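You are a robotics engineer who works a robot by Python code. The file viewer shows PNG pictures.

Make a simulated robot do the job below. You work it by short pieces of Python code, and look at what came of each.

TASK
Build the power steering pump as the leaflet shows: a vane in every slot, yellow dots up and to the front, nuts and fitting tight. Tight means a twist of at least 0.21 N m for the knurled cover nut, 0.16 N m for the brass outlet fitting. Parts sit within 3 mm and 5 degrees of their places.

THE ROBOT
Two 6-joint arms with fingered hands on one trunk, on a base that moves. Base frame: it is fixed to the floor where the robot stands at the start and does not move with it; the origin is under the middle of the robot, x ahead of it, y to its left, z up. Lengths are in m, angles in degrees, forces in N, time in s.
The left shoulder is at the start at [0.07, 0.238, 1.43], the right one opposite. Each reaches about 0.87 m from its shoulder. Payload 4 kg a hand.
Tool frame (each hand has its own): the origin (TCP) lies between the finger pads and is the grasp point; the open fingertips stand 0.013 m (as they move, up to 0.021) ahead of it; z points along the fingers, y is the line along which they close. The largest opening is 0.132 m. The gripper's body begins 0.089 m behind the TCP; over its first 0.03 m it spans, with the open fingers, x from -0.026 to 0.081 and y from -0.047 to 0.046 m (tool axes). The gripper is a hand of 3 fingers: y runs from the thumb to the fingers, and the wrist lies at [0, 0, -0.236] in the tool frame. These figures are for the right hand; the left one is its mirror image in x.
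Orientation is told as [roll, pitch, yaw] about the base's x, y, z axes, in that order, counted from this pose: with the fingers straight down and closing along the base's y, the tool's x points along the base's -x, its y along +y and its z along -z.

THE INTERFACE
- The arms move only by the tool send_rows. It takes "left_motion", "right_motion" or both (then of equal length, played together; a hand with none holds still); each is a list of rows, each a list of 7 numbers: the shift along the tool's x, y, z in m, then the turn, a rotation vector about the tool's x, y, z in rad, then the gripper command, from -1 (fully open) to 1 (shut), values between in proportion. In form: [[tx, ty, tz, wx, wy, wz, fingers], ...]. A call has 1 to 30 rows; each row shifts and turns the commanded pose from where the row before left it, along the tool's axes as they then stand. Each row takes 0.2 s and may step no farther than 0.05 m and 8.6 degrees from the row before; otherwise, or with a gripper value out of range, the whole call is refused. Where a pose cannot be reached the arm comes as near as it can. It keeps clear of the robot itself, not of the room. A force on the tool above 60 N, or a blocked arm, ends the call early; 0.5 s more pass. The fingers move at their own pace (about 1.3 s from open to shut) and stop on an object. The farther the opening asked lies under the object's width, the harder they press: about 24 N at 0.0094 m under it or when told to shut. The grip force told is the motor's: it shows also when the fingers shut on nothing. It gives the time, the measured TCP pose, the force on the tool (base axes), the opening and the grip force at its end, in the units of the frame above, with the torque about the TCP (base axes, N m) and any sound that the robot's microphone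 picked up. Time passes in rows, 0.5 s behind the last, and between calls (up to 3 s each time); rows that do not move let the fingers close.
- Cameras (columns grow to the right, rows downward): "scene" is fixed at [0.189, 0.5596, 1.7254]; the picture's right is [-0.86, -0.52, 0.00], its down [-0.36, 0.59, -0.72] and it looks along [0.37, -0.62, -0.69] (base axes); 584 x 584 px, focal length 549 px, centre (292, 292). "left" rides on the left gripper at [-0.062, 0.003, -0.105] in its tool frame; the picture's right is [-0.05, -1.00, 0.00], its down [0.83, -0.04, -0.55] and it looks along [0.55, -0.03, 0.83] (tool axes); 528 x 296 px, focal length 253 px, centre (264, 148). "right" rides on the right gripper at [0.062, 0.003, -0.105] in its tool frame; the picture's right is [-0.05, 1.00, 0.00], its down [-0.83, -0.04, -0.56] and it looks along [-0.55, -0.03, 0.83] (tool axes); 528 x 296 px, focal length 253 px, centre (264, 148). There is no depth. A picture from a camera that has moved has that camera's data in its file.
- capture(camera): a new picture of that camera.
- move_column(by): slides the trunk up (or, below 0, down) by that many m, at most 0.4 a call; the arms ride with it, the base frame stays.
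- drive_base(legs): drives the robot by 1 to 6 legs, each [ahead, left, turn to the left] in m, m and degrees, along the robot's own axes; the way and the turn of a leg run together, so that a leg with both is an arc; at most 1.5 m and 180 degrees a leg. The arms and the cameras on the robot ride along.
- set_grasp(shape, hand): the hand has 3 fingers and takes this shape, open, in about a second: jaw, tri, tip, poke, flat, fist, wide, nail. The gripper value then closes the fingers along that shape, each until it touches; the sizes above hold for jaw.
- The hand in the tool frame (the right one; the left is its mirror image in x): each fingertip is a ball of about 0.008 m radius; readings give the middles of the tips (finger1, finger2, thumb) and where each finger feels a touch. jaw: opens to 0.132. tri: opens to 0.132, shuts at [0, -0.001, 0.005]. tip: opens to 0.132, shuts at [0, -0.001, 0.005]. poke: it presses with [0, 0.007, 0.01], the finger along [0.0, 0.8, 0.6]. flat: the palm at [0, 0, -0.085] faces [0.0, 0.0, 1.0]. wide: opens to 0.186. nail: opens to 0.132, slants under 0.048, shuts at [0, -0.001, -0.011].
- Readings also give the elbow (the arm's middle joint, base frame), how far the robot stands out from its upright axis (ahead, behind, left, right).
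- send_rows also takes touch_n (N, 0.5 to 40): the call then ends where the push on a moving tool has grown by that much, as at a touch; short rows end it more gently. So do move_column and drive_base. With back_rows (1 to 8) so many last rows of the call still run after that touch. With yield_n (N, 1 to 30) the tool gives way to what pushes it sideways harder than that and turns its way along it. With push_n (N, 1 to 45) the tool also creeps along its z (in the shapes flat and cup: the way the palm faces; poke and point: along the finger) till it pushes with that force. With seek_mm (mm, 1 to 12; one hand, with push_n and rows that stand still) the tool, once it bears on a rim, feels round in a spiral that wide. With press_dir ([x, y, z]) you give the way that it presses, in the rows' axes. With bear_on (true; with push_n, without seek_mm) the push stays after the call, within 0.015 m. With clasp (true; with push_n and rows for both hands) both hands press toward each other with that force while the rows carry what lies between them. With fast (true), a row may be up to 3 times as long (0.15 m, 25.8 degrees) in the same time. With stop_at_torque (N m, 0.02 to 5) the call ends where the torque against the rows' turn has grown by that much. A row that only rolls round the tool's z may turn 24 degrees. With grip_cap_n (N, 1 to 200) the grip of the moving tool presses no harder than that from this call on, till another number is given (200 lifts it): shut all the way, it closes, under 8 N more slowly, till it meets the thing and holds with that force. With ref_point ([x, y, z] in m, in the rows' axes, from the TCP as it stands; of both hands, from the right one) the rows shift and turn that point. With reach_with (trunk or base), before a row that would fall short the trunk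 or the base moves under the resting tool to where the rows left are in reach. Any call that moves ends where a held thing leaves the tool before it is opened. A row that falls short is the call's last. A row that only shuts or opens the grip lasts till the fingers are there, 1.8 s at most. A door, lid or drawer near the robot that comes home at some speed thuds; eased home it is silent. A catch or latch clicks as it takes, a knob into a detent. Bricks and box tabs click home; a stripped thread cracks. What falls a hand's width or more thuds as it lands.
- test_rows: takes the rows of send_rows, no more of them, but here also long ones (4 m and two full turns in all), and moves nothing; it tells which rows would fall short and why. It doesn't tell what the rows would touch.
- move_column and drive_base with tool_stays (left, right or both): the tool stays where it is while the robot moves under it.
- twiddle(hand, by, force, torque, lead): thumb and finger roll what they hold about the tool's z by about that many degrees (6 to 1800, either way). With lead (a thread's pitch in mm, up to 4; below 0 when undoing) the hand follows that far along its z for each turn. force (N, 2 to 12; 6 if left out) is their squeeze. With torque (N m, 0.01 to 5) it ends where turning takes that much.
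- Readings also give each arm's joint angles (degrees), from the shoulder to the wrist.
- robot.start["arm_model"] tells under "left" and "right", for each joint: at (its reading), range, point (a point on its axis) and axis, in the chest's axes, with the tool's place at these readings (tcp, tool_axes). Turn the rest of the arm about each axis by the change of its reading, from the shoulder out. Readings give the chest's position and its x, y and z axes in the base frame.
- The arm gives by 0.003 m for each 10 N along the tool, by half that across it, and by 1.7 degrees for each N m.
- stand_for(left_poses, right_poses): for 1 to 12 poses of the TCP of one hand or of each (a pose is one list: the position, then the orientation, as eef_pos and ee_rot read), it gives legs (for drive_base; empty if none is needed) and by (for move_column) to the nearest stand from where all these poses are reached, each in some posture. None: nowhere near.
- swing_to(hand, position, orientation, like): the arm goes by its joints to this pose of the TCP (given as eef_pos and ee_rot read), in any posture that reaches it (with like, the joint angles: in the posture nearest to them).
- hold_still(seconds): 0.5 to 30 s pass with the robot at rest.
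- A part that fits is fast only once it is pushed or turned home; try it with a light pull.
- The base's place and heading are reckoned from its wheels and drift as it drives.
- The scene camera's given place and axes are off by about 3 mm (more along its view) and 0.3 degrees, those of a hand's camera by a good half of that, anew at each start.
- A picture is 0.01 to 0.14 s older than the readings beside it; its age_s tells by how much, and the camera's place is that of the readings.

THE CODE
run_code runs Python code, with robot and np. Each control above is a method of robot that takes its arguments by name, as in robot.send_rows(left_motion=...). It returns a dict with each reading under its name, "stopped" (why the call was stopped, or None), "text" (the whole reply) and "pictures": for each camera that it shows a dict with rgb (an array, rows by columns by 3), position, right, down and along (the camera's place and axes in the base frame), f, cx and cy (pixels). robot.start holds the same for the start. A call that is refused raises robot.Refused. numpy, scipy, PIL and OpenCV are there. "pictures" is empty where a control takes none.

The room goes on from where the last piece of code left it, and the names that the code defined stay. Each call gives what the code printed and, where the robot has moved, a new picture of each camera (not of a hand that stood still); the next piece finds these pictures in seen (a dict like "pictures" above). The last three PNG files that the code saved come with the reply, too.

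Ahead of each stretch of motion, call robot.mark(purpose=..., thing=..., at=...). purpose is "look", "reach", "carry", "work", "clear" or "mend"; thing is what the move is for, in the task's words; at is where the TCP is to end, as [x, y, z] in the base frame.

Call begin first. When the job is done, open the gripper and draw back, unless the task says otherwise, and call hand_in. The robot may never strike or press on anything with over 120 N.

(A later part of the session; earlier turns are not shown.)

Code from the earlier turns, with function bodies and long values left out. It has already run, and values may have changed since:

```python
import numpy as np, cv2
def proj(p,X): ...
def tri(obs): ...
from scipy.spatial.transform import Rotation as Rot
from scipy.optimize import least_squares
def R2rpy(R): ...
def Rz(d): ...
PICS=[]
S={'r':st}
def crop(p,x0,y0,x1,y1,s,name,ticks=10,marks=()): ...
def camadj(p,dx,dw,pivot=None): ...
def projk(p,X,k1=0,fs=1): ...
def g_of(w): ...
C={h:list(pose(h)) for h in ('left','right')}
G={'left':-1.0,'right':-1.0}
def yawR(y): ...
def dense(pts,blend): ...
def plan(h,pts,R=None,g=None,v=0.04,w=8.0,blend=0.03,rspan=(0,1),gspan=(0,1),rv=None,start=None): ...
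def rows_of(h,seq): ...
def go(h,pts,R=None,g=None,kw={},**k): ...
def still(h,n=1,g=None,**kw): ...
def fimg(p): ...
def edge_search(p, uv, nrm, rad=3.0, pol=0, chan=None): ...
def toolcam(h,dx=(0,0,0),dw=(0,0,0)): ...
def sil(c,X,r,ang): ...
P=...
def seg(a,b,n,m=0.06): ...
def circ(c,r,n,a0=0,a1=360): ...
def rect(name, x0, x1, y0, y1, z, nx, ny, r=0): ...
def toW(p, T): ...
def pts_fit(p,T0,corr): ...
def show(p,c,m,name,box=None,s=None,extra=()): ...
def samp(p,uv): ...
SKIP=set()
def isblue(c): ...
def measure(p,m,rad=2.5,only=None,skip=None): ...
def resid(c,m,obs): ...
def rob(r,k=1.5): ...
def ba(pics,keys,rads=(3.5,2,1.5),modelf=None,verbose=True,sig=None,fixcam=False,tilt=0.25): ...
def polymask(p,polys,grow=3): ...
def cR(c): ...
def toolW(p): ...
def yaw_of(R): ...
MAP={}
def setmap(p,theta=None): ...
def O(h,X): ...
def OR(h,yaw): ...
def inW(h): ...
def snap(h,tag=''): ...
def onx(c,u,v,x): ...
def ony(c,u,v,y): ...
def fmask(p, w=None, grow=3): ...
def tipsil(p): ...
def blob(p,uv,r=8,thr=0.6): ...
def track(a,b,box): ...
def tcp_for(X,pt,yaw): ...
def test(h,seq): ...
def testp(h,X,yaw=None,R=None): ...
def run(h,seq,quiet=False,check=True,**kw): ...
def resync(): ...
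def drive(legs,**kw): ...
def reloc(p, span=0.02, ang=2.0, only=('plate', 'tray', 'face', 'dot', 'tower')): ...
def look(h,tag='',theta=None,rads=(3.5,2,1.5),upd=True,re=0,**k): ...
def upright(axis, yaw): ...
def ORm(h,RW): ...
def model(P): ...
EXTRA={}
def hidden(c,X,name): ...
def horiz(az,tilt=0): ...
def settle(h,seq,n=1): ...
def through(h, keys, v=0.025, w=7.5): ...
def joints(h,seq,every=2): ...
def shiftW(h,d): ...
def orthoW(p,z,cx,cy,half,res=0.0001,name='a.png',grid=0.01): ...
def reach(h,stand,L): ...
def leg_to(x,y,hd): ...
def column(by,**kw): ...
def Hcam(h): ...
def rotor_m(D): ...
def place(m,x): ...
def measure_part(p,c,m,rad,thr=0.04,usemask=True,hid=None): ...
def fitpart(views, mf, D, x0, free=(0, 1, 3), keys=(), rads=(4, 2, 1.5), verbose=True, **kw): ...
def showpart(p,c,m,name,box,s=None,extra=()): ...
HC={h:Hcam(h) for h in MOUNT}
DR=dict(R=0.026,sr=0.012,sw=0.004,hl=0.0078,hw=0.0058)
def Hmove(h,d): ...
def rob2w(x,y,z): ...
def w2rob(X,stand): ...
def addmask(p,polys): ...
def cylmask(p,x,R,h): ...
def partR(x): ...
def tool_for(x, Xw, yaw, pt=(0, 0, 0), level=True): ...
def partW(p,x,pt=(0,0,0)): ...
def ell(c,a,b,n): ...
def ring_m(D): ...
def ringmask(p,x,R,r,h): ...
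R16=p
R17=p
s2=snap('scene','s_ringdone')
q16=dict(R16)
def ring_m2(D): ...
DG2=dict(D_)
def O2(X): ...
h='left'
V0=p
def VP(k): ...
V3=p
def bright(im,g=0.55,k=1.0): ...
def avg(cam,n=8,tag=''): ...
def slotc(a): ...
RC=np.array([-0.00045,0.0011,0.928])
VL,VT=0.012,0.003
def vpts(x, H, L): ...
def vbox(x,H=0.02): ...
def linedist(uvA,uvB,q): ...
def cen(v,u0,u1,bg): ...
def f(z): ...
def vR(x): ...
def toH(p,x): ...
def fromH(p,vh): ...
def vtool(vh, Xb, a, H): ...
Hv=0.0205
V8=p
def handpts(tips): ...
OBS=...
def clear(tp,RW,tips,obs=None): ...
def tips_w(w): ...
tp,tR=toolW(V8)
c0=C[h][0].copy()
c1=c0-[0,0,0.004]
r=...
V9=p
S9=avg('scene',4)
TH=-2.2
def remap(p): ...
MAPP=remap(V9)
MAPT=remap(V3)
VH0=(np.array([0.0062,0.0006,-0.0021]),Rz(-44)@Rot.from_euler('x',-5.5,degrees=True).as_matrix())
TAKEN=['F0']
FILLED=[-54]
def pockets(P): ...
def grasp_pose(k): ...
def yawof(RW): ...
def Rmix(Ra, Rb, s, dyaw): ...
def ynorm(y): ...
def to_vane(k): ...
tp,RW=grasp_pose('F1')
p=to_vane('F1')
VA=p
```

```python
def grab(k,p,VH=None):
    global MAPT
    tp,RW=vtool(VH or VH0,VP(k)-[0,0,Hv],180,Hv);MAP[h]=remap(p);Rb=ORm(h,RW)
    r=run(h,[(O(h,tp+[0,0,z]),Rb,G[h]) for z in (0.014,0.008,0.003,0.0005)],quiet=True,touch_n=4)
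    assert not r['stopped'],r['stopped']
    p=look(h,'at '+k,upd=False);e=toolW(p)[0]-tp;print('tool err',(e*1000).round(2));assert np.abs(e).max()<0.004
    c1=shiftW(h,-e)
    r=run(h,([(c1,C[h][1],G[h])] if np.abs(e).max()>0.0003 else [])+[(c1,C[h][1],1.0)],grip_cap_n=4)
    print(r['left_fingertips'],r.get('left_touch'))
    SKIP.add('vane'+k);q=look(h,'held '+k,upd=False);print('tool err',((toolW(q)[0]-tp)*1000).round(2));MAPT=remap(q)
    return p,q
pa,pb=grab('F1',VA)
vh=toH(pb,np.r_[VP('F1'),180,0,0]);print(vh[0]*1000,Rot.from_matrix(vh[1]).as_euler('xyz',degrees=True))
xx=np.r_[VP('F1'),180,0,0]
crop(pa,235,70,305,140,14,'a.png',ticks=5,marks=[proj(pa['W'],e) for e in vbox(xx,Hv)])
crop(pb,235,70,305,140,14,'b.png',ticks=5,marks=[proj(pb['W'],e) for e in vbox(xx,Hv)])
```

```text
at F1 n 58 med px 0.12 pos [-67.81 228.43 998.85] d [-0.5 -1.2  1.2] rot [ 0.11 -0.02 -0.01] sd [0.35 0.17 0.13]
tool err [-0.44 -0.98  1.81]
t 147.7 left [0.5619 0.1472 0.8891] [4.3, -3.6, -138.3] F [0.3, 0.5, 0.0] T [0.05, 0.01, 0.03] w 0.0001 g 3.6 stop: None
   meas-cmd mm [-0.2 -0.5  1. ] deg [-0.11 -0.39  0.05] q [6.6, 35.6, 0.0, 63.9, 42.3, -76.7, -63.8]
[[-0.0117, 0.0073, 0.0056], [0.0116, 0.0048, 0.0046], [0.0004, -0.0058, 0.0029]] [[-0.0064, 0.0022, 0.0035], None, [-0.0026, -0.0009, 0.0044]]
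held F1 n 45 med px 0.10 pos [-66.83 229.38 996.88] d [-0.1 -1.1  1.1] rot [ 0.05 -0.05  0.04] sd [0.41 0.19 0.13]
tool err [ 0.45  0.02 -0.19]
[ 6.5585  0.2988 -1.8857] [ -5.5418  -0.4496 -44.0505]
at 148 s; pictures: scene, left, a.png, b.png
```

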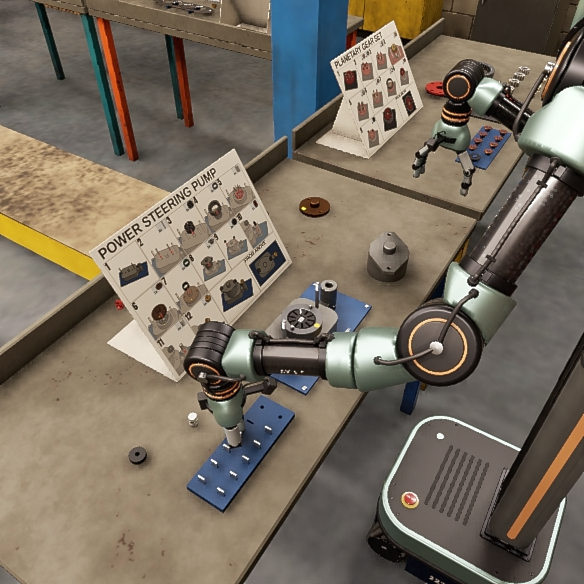

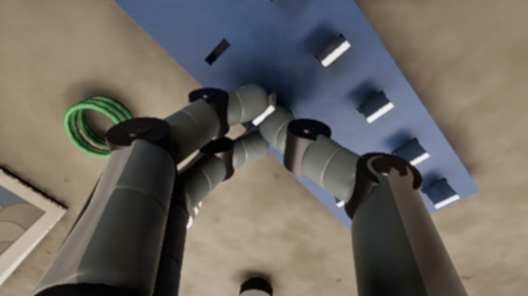

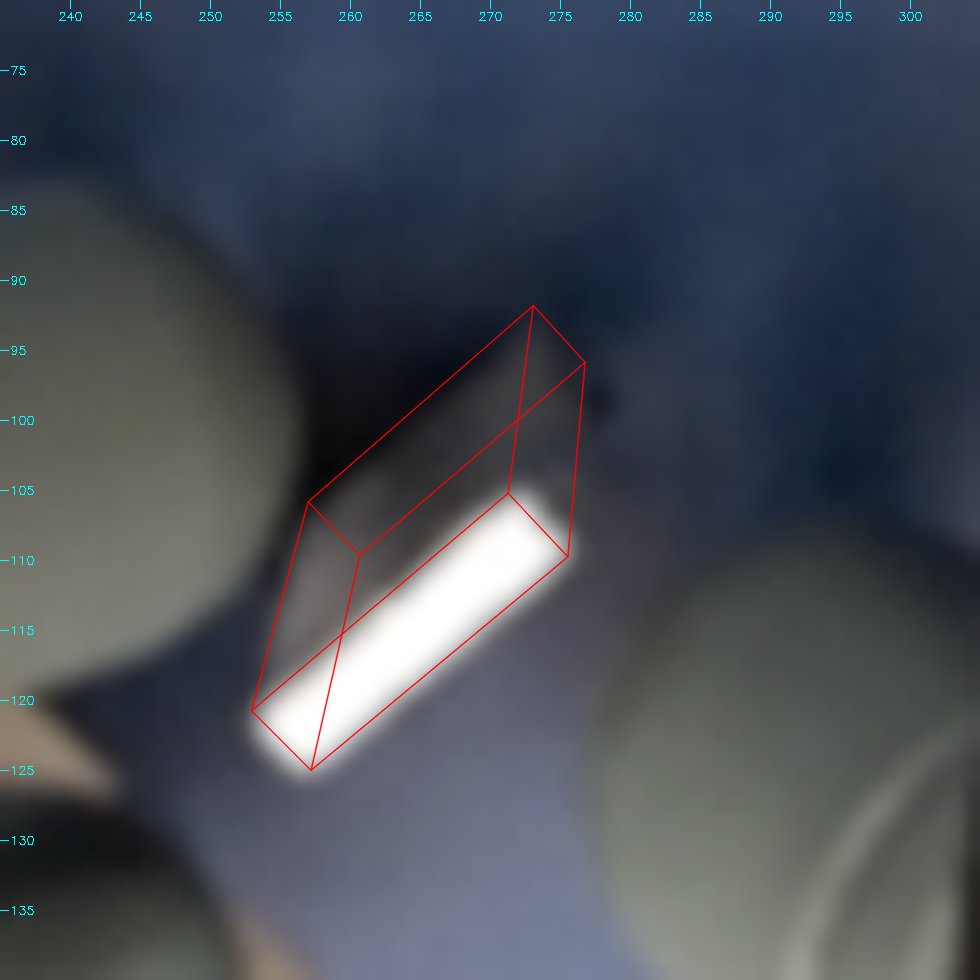

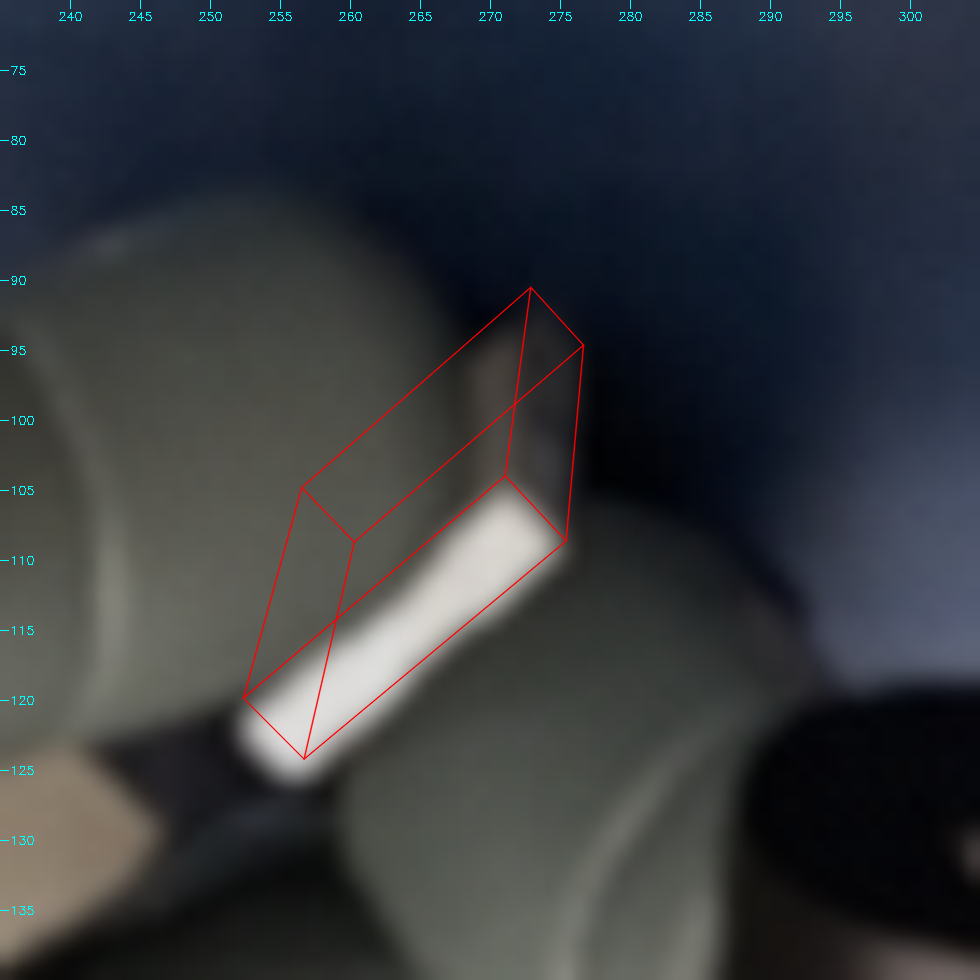

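```python
def lift_to_look(k,a):
    TAKEN.append(k)
    c0=C[h][0].copy();Ra=C[h][1];X=VP(k)
    robot.mark(purpose='carry',thing='vane',at=[float(v) for v in O(h,slotc(a)+[0,0,0.016])])
    seq=[(c0+[0,0,z],Ra,1.0) for z in (0.003,0.009)]
    st=C[h];C[h]=[c0+[0,0,0.009],Ra]
    cur=Rz(-TH)@(c0-MAP[h][1]);end=np.array([-0.035,0.108,1.005])
    seq+=plan(h,[O(h,cur+[0,0,0.05]),O(h,np.r_[0.6*end[:2]+0.4*cur[:2],1.0]),O(h,end)],None,1.0,v=0.032,blend=0.04)
    C[h]=st
    r=run(h,seq);print(r['left_fingertips'],r.get('left_touch'))
    return avg('left',6,'carry '+k)
q=lift_to_look('F1',162);VB=q
def vboxH(vh,H):
    l,t=VL/2,VT/2;a=[(-l,-t),(l,-t),(l,t),(-l,t),(-l,-t)];f=lambda L:vh[0]+np.array(L,float)@vh[1].T
    return [f([(u,v,0) for u,v in a]),f([(u,v,-H) for u,v in a])]+[f([(u,v,0),(u,v,-H)]) for u,v in a[:4]]
crop(bright(q['rgb'],0.7,1.2),240,80,295,135,18,'a.png',ticks=5,marks=[proj(HC['left'],e) for e in vboxH(vh,Hv)])
crop(bright(q['rgb'],0.7,1.2),240,80,295,135,18,'b.png',ticks=5)
```

```text
t 150.3 left [ 0.546  -0.0065  1.0084] [4.2, -3.7, -138.3] F [-0.2, 0.2, -0.2] T [0.02, 0.01, 0.0] w 0.0001 g 4.1 stop: None
   meas-cmd mm [-0.7  0.6  1.9] deg [-0.1  -0.25  0.05] q [-2.9, 30.1, 0.0, 106.8, 36.3, -100.6, -37.4]
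[[-0.0117, 0.0073, 0.0056], [0.012, 0.0034, 0.0042], [0.0006, -0.0066, 0.004]] [[-0.0066, 0.0014, 0.0052], None, [-0.0024, -0.0006, 0.0042]]
at 150 s; pictures: scene, left, a.png, b.png
```

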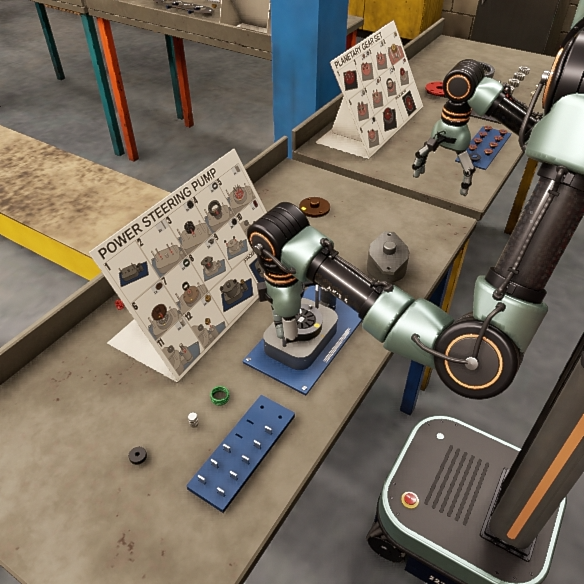

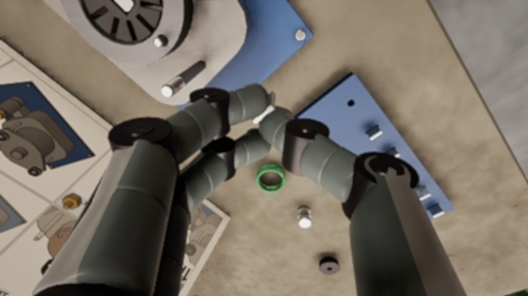

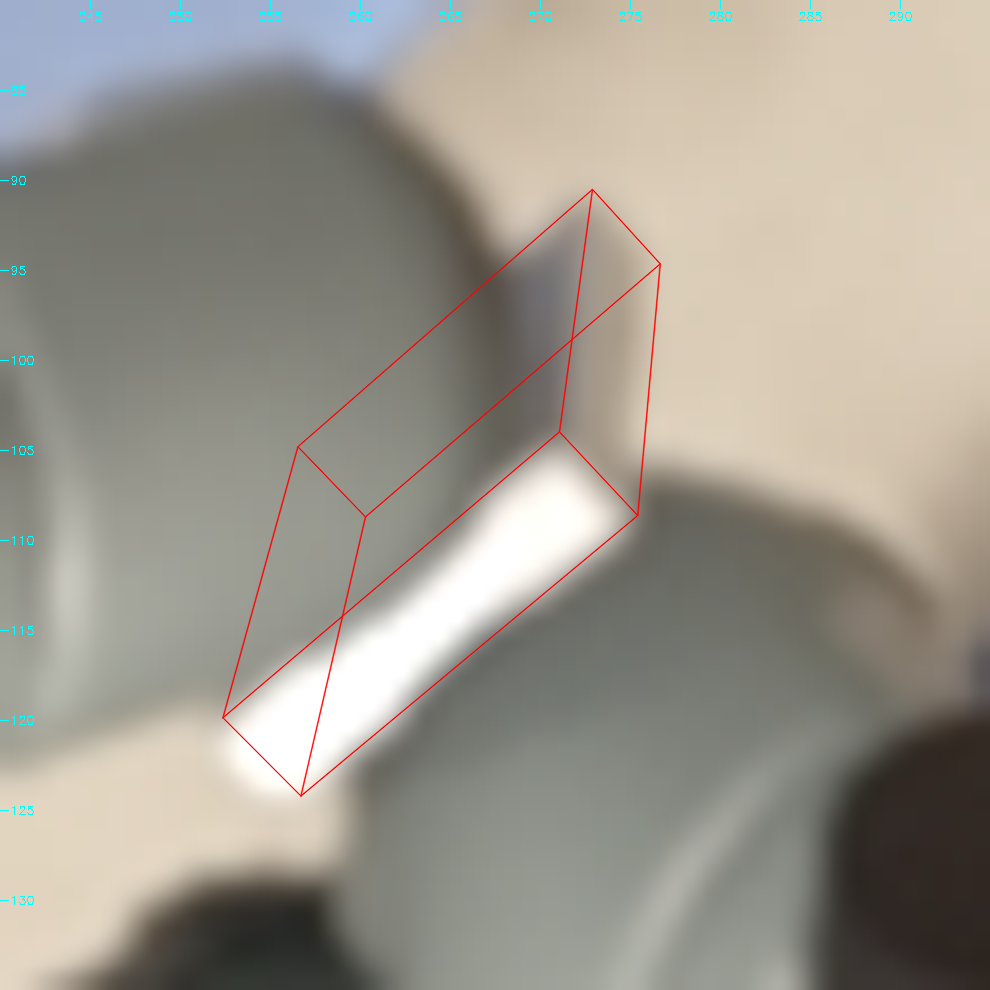

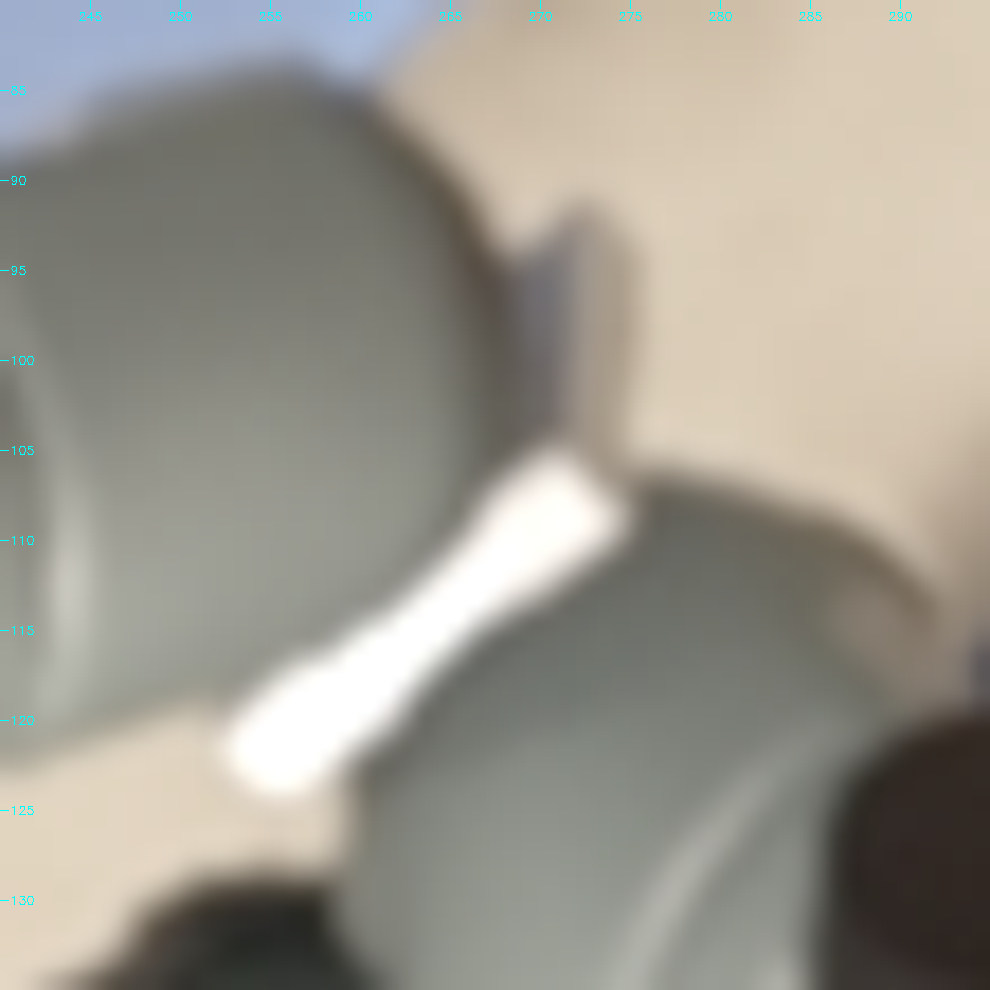

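```python
def vedges(H):
    l,t=VL/2,VT/2;E=[]  # (point, tangent, inner point, polarity outward, weight)
    for v in(-0.0005,0.0005):
        E+=[((l,v,0),(0,1,0),(0,v,0),-1,1),((-l,v,0),(0,1,0),(0,v,0),-1,1)]
    for u in(-0.005,-0.004,0.004,0.005):
        E+=[((u,t,0),(1,0,0),(u,0,0),-1,.7),((u,-t,0),(1,0,0),(u,0,0),-1,.7)]
    n0=len(E)
    for z in(0.008,0.011,0.014,0.017): E+=[((l,-t,-z),(0,0,1),(l,t,-z),1,1)]
    for v in(-0.0005,0.0005): E+=[((l,v,-H),(0,1,0),(l,v,0),1,1)]
    for u in(0.0043,0.0052): E+=[((u,t,-H),(1,0,0),(u,t,0),1,1)]
    return E,n0
def fitvane(q,vh0,H=None,toponly=False,name=None):
    H=H or Hv;c=HC['left'];E,n0=vedges(H);E=E[:n0] if toponly else E
    Lp,Lt,Li=[np.array([e[i] for e in E],float) for i in range(3)];pol=np.array([e[3] for e in E]);wt=np.array([e[4] for e in E],float)
    lin=dict(rgb=q['rgb'],_f=(np.array(q['rgb'],float)/255)**1.6)
    def mk(z): return (vh0[0]+np.r_[z[:2],0]*1e-3,vh0[1]@Rot.from_rotvec(np.radians(z[2:5])).as_matrix())
    z=np.zeros(5)
    for rad in(2,1.25,1.0):
        v=mk(z);f_=lambda L:proj(c,v[0]+L@v[1].T);uv=f_(Lp);tg=f_(Lp+Lt*1e-4)-uv;tg/=np.linalg.norm(tg,axis=1)[:,None];nr=np.stack([-tg[:,1],tg[:,0]],1);nr*=np.sign(((uv-f_(Li))*nr).sum(1))[:,None]
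        qa,sa=edge_search(lin,uv,nr,rad,-1);qb,sb=edge_search(lin,uv,nr,rad,1);qq=np.where(pol[:,None]<0,qa,qb);ss=np.where(pol<0,sa,sb);ok=ss>0.012
        def f(z):
            v=mk(z);return np.r_[rob((((proj(c,v[0]+Lp@v[1].T)-qq)*nr).sum(1)*wt*ok)/0.3,2),z/[3,3,*( (0.3,0.3) if toponly else (6,6)),6]]
        s=least_squares(f,z);z=s.x
    v=mk(z);res=((proj(c,v[0]+Lp@v[1].T)-qq)*nr).sum(1)
    print('vane in hand',(v[0]*1000).round(2),Rot.from_matrix(v[1]).as_euler('xyz',degrees=True).round(1),'bottom',((v[0]+v[1]@[0,0,-H])*1000).round(2),'edges',ok.sum(),'/',len(ok),'rms px %.2f'%np.sqrt((res[ok]**2).mean()))
    if name: crop(bright(q['rgb'],0.7,1.2),240,80,295,135,12,name,ticks=5,marks=[proj(c,e) for e in vboxH(v,H)]+[x for x in qq[ok]])
    return v
print('pick',(vh[0]+vh[1]@[0,0,-Hv])*1000)
vh=fitvane(VB,vh,name='a.png')
def slott(a): 
    X=slotc(a);r_=np.linalg.norm((X-RC)[:2]);return RC+Rz(a)@[min(r_,0.0203),0,0]
def verr(p,vh,a):
    x=fromH(p,vh);b=vpts(x,Hv,[(0,0,-Hv)])[0];e=Rz(-a)@(b-slott(a))*1000;print('   bottom radial,lateral,height',e.round(2),'yaw',round((x[3]-a+90)%180-90,2),'tilt',x[4:].round(2));return e
def rotor_off(p):
    x1=fitpart([(p,p['W'])],rotor_m,dict(DR),[*RC,90],free=(0,1),rads=(1.5,1.2),verbose=False);x2=fitpart([(p,p['W'])],ring_m2,dict(DG2),[RC[0],0.0007,0.9281,-90],free=(0,1),rads=(1.5,1.2),verbose=False)
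    print('   rotor seen at',(x1[:2]*1000).round(2),'ring',(x2[:2]*1000).round(2))
def to_slot(a,aa,vh,up=0.005):
    tp,RW=vtool(vh,slott(a)+[0,0,up],aa,Hv);Ra=C[h][1];MAP[h]=MAPP;Rb=ORm(h,RW);dy=ynorm(yawof(Rb))-ynorm(yawof(Ra))
    k1=np.r_[tp[0]-0.012,tp[1]+0.025,1.0];k2=tp+[0,0,0.022]
    keys=[(O(h,k1),Rmix(Ra,Rb,0.85,dy)),(O(h,k2),Rb),(O(h,tp),Rb)]
    seq=settle(h,through(h,keys,v=0.022,w=8),1);tips=S['r']['left_fingertips']
    cl=min(min(clear(Rz(-TH)@(s[0]-MAPP[1]),Rz(-TH)@s[1],tips).values()) for s in seq);print('rows',len(seq),'least clearance',cl);assert cl>4
    r=run(h,seq,quiet=True);print(r['left_fingertips'],r.get('left_touch'),r['stopped'])
    p=look(h,'over %d'%a,upd=False);verr(p,vh,a);rotor_off(p);return p
p=to_slot(162,162,vh);VC=p
v2=fitvane(p,vh,toponly=True,name='b.png')
show(p,p['W'],model(P),'c.png',(140,0,400,220))
```

```text
pick [  5.2971  -1.2354 -22.2893]
vane in hand [ 6.14  0.64 -1.89] [ -5.1  -1.2 -43.2] bottom [  5.2   -0.99 -22.3 ] edges 20 / 20 rms px 0.36
rows 9 least clearance 12.4
[[-0.0113, 0.0063, 0.0046], [0.012, 0.0034, 0.0042], [0.0006, -0.0066, 0.004]] [[-0.0071, 0.0018, 0.0055], None, [-0.0022, -0.0003, 0.0045]] None
over 162 n 154 med px 0.20 pos [ -66.42   -9.47 1060.96] d [ 0.2 -1.7 -2. ] rot [ 0.02 -0.1   0.04] sd [0.11 0.1  0.06]
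   bottom radial,lateral,height [-1.09  1.3   3.08] yaw 0.19 tilt [-0.32  0.43]
   rotor seen at [0.34 0.81] ring [-0.14  0.6 ]
vane in hand [ 6.37  0.32 -1.89] [ -5.1  -1.2 -43.6] bottom [  5.43  -1.31 -22.3 ] edges 12 / 12 rms px 0.28
at 152 s; pictures: scene, left, a.png, b.png, c.png
```

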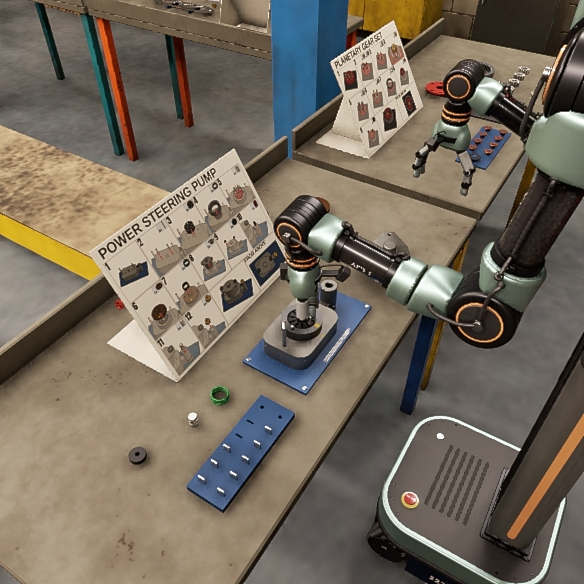

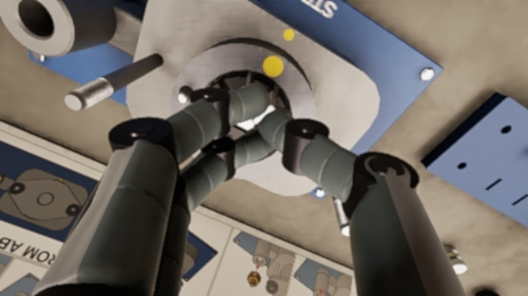

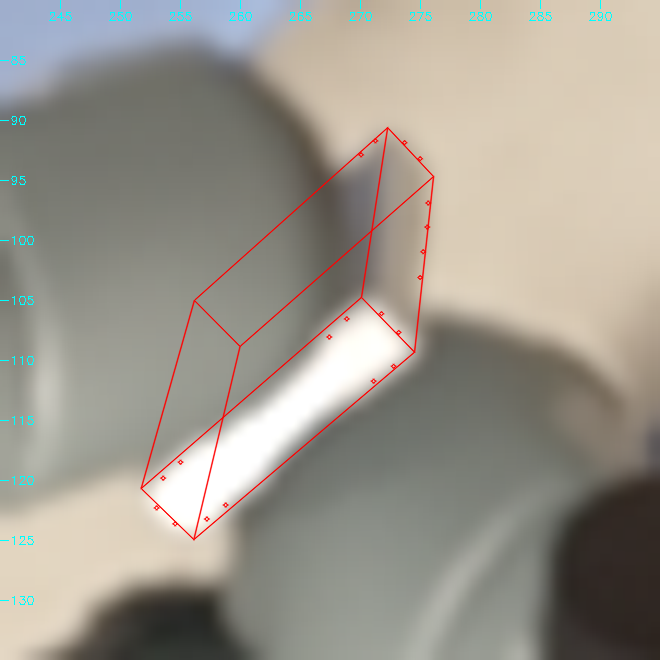

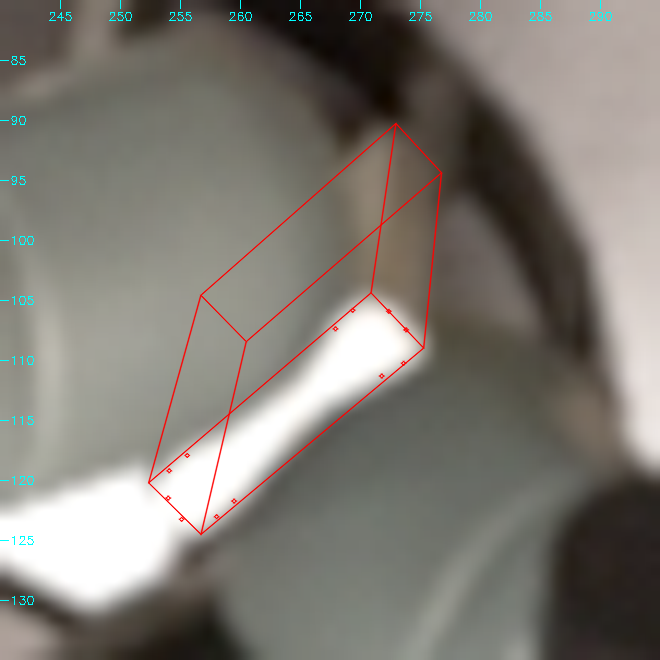

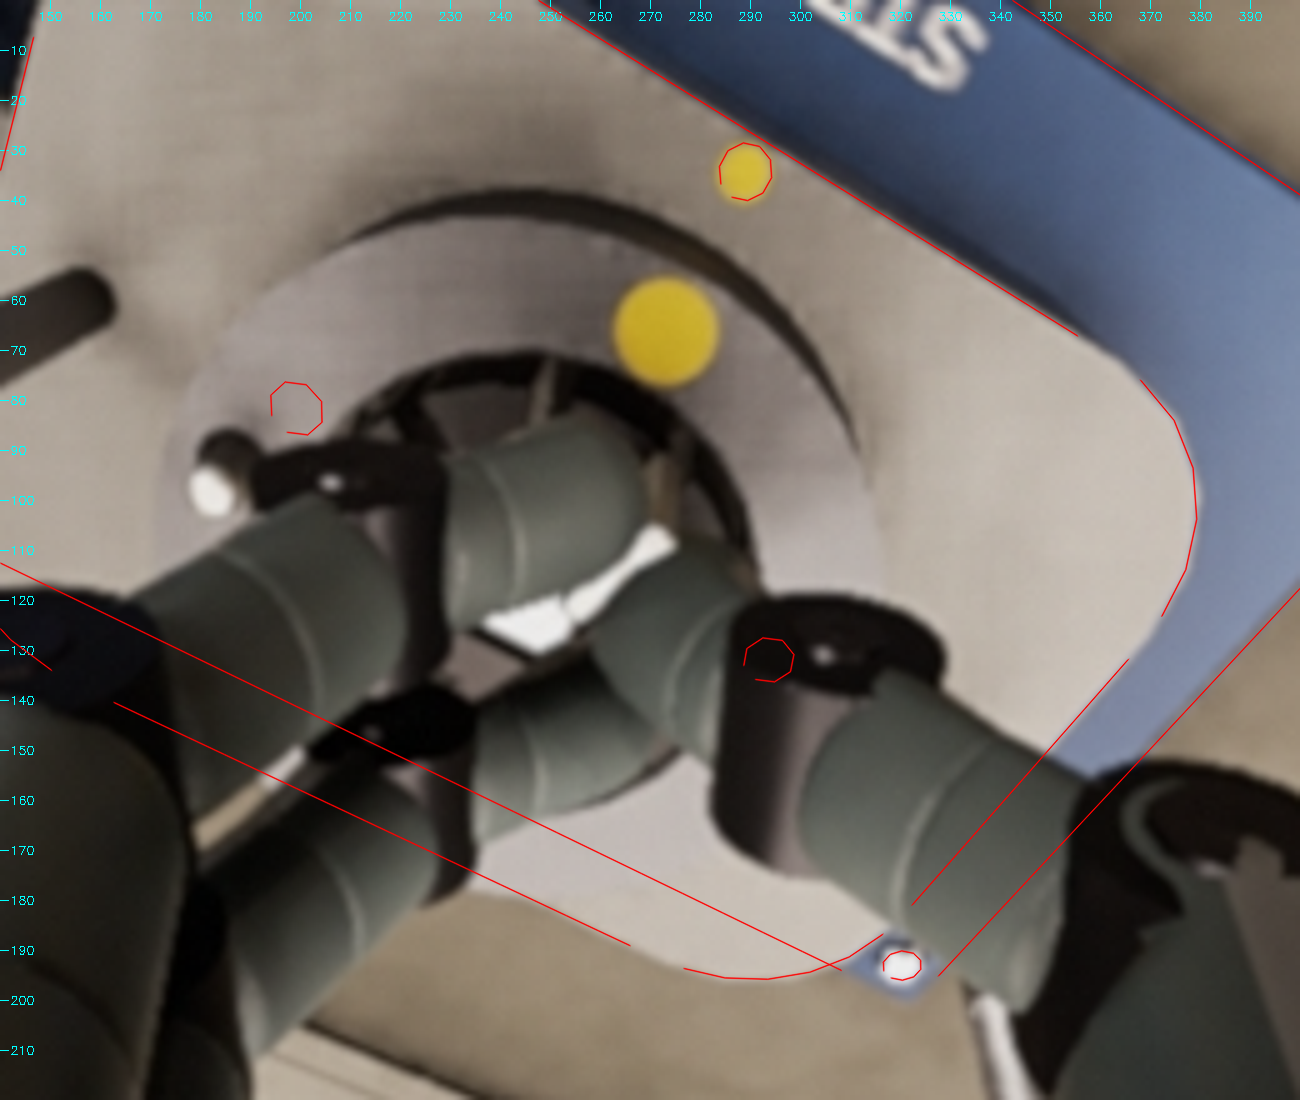

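```python
fmask(VB);VB['skip']=set(SKIP);ba([VB],[])
vs=[(p_,p_['W']) for p_ in (V0,V9,VB,R17,q16)]
vs[-1]=(q16,R16['W'])
for v_ in vs: fitpart([v_],rotor_m,dict(DR),[*RC,90],free=(0,1,3),rads=(2,1.5,1.2))
xo=fitpart(vs,rotor_m,dict(DR),[*RC,90],free=(0,1,2,3),rads=(2,1.5,1.2))
p60=PICS[60];xo2=fitpart([(p60,p60['W'])],rotor_m,dict(DR),[*RC,90],free=(0,1,3),rads=(2,1.5,1.2))
showpart(VC,VC['W'],place(rotor_m(DR),xo),'a.png',(205,60,300,130),extra=[proj(VC['W'],e) for e in vbox(fromH(VC,vh),Hv)])
```

```text
carry F1 n 68 med px 0.09 pos [ -77.42   74.11 1115.75] d [-1.4 -1.2  1.4] rot [ 0.4  -0.05  0.13] sd [0.36 0.29 0.23]
part [  0.13   1.59 928.  ] [90.  0.  0.] n 144 med px 0.25 sd [0.03 0.03 0.07] {}
part [ -0.26   1.59 928.  ] [89.85  0.    0.  ] n 83 med px 0.28 sd [0.04 0.04 0.11] {}
part [  0.3    0.73 928.  ] [89.37  0.    0.  ] n 68 med px 0.24 sd [0.05 0.05 0.14] {}
part [ -0.34   0.64 928.  ] [89.99  0.    0.  ] n 140 med px 0.18 sd [0.03 0.03 0.07] {}
part [ -0.38   0.36 928.  ] [89.99  0.    0.  ] n 150 med px 0.29 sd [0.02 0.02 0.05] {}
part [ -0.34   1.09 929.25] [89.95  0.    0.  ] n 587 med px 0.25 sd [0.01 0.01 0.03 0.03] {}
part [ -0.26   1.37 928.  ] [90.06  0.    0.  ] n 142 med px 0.17 sd [0.03 0.03 0.08] {}
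at 152 s; pictures: a.png
```

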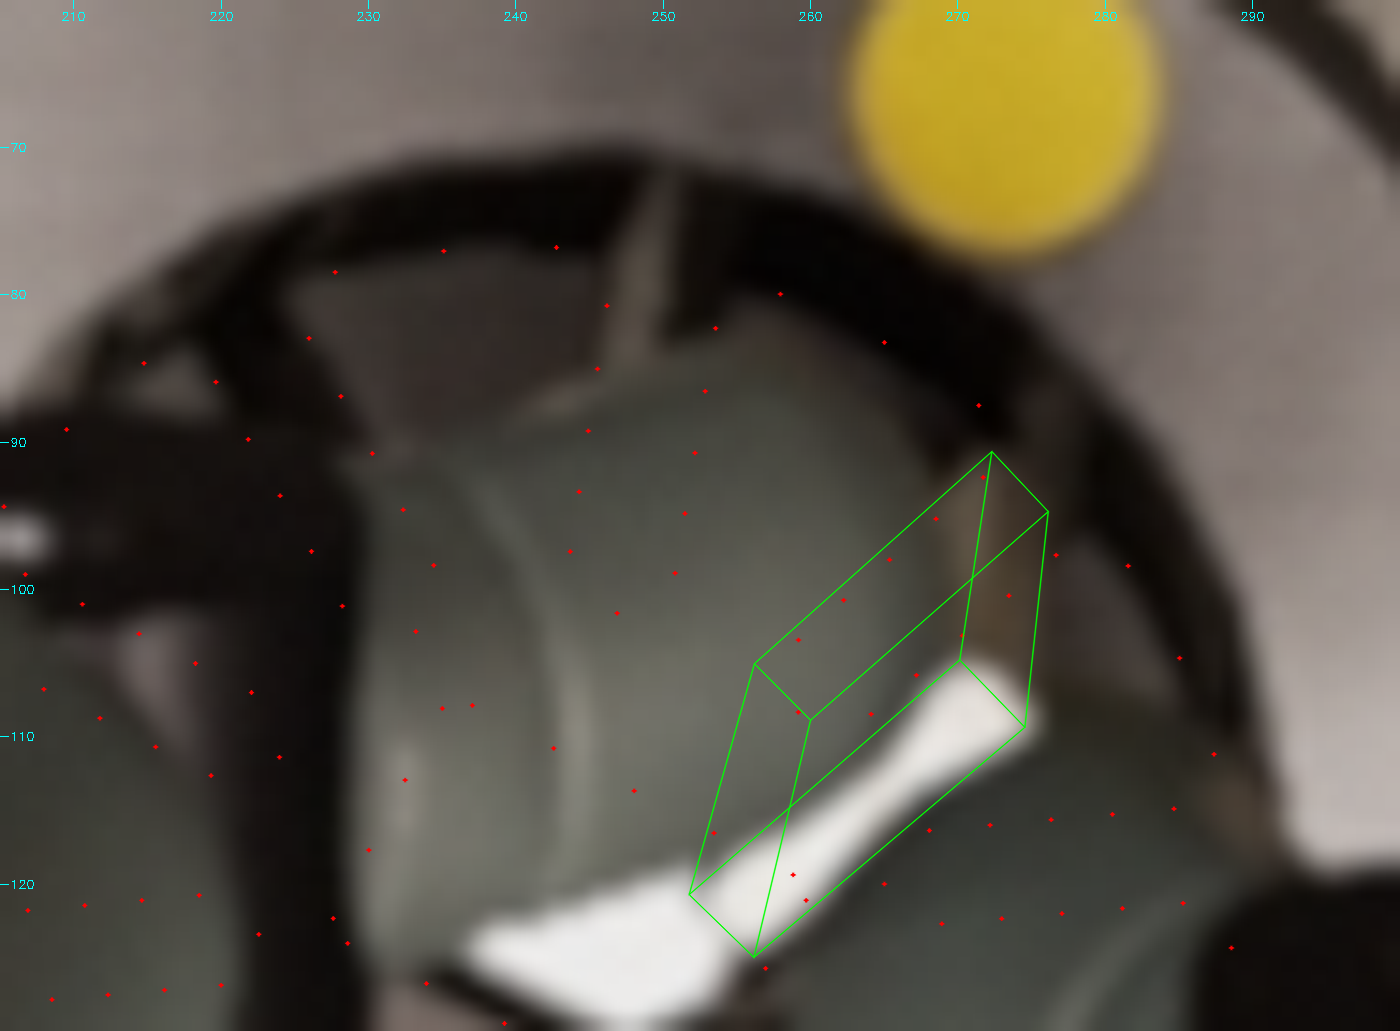

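```python
RC=np.array([-0.0003,0.00115,0.9285])
def trim(p,vh,a,height=0.0016):
    e=verr(p,vh,a)*1e-3;d=Rz(a)@np.array([-e[0],-e[1],height-e[2]]);c1=shiftW(h,d)
    r=run(h,[(c1,C[h][1],1.0)]*2,quiet=True)
    p=look(h,'mouth %d'%a,upd=False);return p,verr(p,vh,a)
def sink(p,vh,a,depth=0.0055):
    global MAPP
    e=verr(p,vh,a)*1e-3;MAPP=remap(p);c0=shiftW(h,Rz(a)@np.array([-e[0],-e[1],0])*0.8);dz=e[2]+depth
    r=run(h,[(c0-[0,0,z],C[h][1],1.0) for z in np.linspace(0,dz,5)[1:]],quiet=True,touch_n=2.5)
    print(r['left_fingertips'],r.get('left_touch'),r['left_ft_force'],r['stopped'])
    q=look(h,'in %d'%a,upd=False);verr(q,vh,a);print('   top face moved px',track(p,q,(256,106,274,121)));return q
p,e=trim(VC,vh,162)
if abs(e[1])<0.5 and abs(e[0])<1.2:
    q=sink(p,vh,162)
    v2=fitvane(q,vh,toponly=True,name='b.png')
crop(bright(p['rgb'],0.7,1.2),240,70,305,135,12,'a.png',ticks=5)
```

```text
bottom radial,lateral,height [-0.96  1.39  2.58] yaw 0.19 tilt [-0.32  0.43]
mouth 162 n 156 med px 0.23 pos [ -66.82   -7.88 1060.16] d [ 0.3 -1.7 -1.8] rot [ 0.01 -0.17  0.06] sd [0.11 0.1  0.06]
   bottom radial,lateral,height [-0.24 -0.04  1.83] yaw 0.21 tilt [-0.33  0.5 ]
   bottom radial,lateral,height [-0.24 -0.04  1.83] yaw 0.21 tilt [-0.33  0.5 ]
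[[-0.0113, 0.0063, 0.0046], [0.012, 0.0034, 0.0042], [0.0006, -0.0066, 0.004]] [[-0.0069, 0.002, 0.0045], None, [-0.0024, 0.0001, 0.0036]] [-0.3, 0.5, -1.1] None
in 162 n 146 med px 0.22 pos [ -68.12   -7.59 1053.53] d [-0.8 -1.5 -1.1] rot [ 0.01 -0.16  0.05] sd [0.11 0.09 0.05]
   bottom radial,lateral,height [ 1.11  0.11 -4.81] yaw 0.2 tilt [-0.32  0.49]
   top face moved px [ 0.01 -0.03]
vane in hand [ 6.29  0.4  -1.89] [ -5.1  -1.2 -43.5] bottom [  5.33  -1.21 -22.3 ] edges 12 / 12 rms px 0.52
at 154 s; pictures: scene, left, b.png, a.png
```

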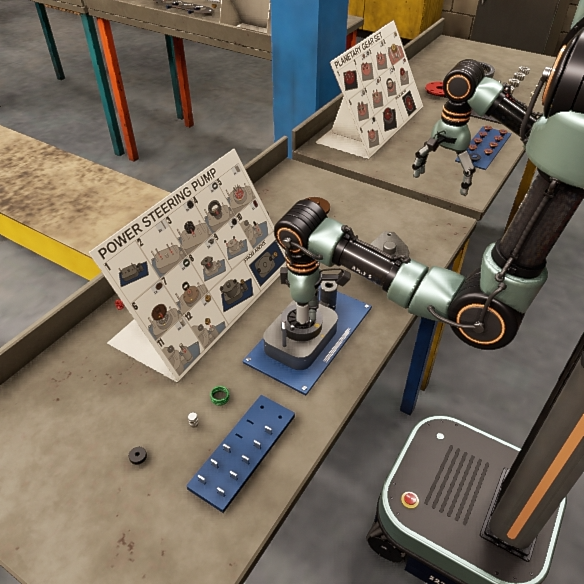

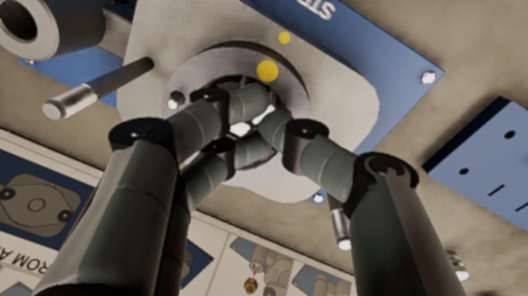

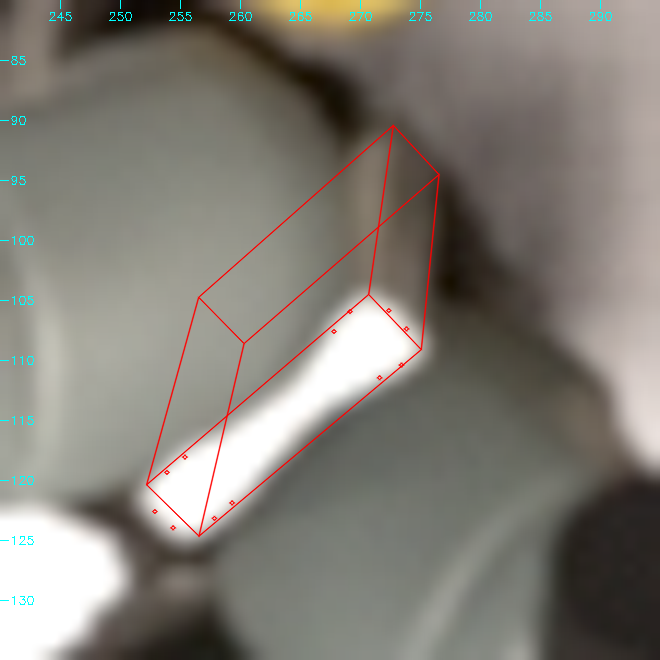

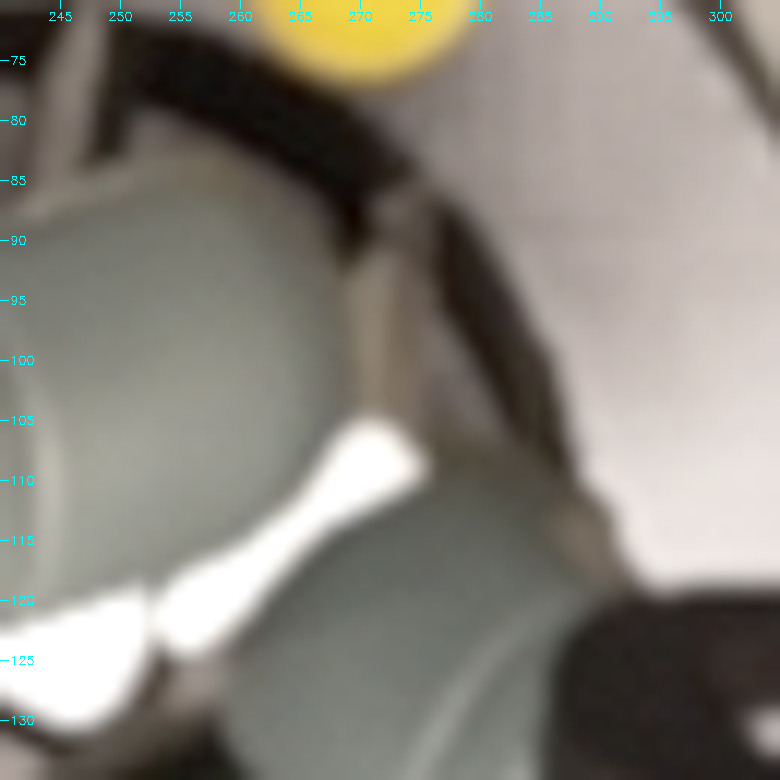

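```python
def letgo(a,name='a.png'):
    c1=C[h][0].copy();go_=g_of(0.010)
    robot.mark(purpose='clear',thing='vane',at=[float(v) for v in c1+[0,0,0.04]])
    r=run(h,[(c1,C[h][1],go_)]+[(c1+[0,0,z],C[h][1],go_) for z in (0.005,0.02,0.04)],quiet=True)
    print('sound:',[l for l in r['text'].split('\n') if 'sound' in l or 'heard' in l],r['stopped'])
    FILLED.append(a);p=look(h,'after %d'%a,upd=False)
    uv=proj(p['W'],RC[None])[0].astype(int)
    mk=[proj(p['W'],vbox(np.r_[slott(b)[:2],0.928,b,0,0],Hv)[0]) for b in FILLED]
    crop(p,max(uv[0]-75,0),max(uv[1]-70,0),uv[0]+75,uv[1]+70,6,name,marks=mk);return p
p=letgo(162)
```

```text
sound: [] None
after 162 n 180 med px 0.16 pos [ -68.3    -8.16 1092.7 ] d [-1.  -2.1 -1.9] rot [ 0.09 -0.14  0.09] sd [0.14 0.11 0.07]
at 156 s; pictures: scene, left, a.png
```

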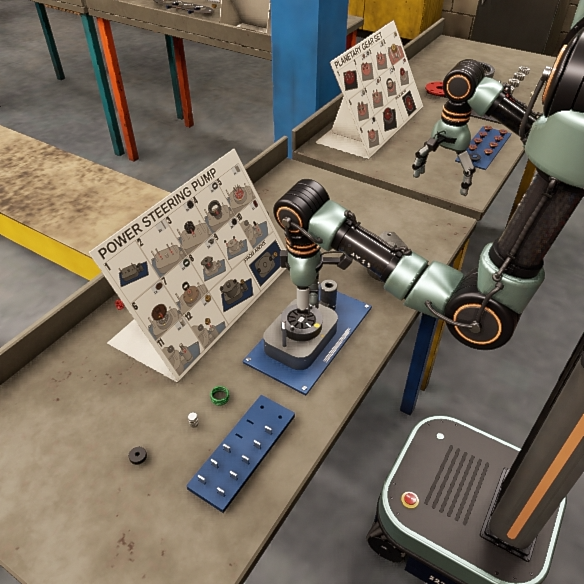

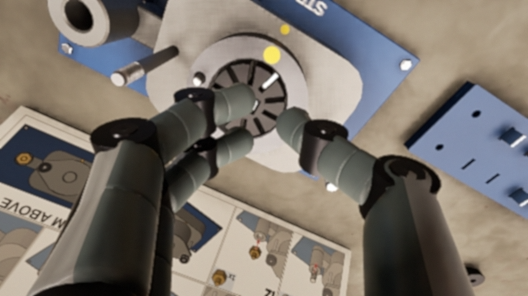

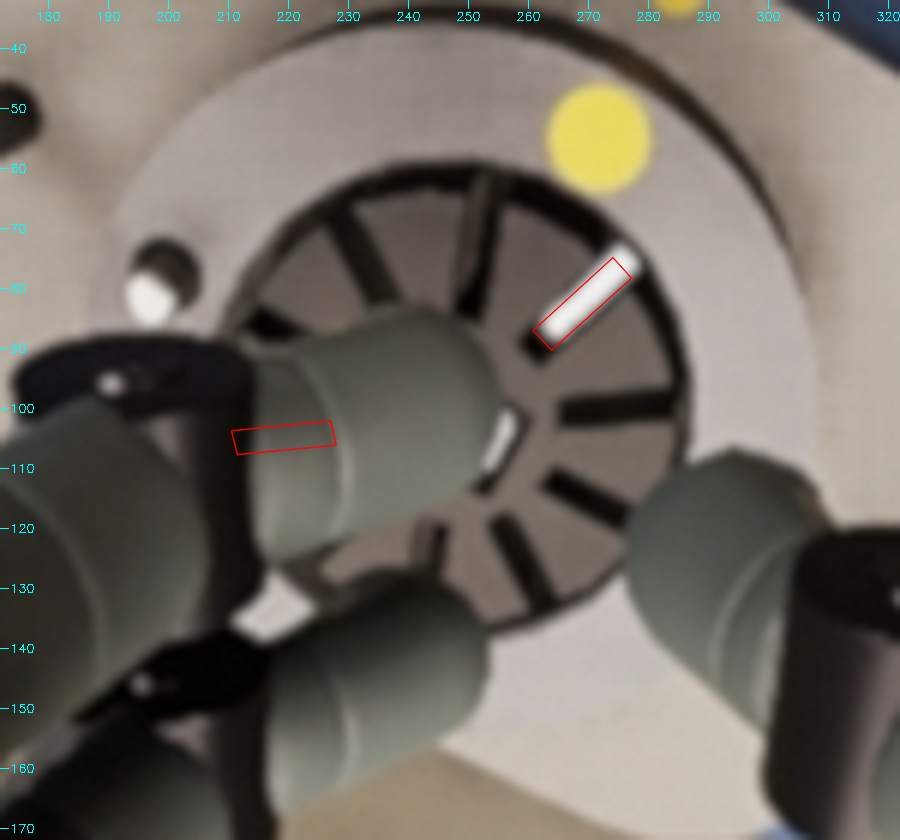

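```python
def vtop_m(D):
    l,t=D['l'],D['t'];r_=[seg((-l,t*.4,0),(-l,-t*.4,0),2),seg((-l,-t,0),(l,-t,0),5,.15),seg((l,-t*.4,0),(l,t*.4,0),2),seg((l,t,0),(-l,t,0),5,.15)]
    return {'v':(np.concatenate([a[0] for a in r_]),np.concatenate([a[1] for a in r_]),-1,None)}
def seat(p,a,z=0.928):
    D_=dict(l=0.006,t=0.0015);x=fitpart([(p,p['W'])],vtop_m,D_,[*slott(a)[:2],z,a],free=(0,1,3),keys=('l','t'),rads=(3,2,1.2),verbose=False,usemask=False)
    print('slot',a,'radial,lateral',(Rz(-a)@(x[:3]-RC)*1000)[:2].round(2),'yaw',round(x[3]-a,1),{k:round(v*2000,1) for k,v in D_.items()})
seat(p,162);seat(V9,-54)
print([(i,q_.get('tag')) for i,q_ in enumerate(PICS)][:30])
crop(s2,215,172,262,222,20,'a.png')
crop(VB,0,60,140,296,5,'b.png')
```

```text
slot 162 radial,lateral [21.53  0.22] yaw 0.4 {'l': np.float64(13.0), 't': np.float64(3.3)}
slot -54 radial,lateral [20.84  0.41] yaw -0.0 {'l': np.float64(13.1), 't': np.float64(3.0)}
[(0, 'A0'), (1, 'A0'), (2, 'A0'), (3, 'dowel hover'), (4, 'dowel hover2'), (5, ''), (6, 'dowel at grip'), (7, 'dowel gripped'), (8, 'dowel lifted'), (9, ''), (10, 'dowel over left hole'), (11, ''), (12, 'dowel2 hover'), (13, 'dowel2 at grip'), (14, 'dowel2 at grip b'), (15, ''), (16, ''), (17, ''), (18, ''), (19, 'dowel2 lifted'), (20, ''), (21, 'dowel2 over right hole'), (22, 'short'), (23, 'after turn'), (24, 'A turned'), (25, 'dowel2 over right hole'), (26, 'dowel2 at mouth'), (27, 'dowel2 at mouth'), (28, 'dowel2 in'), (29, 'dowel2 pressed')]
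at 156 s; pictures: a.png, b.png
```

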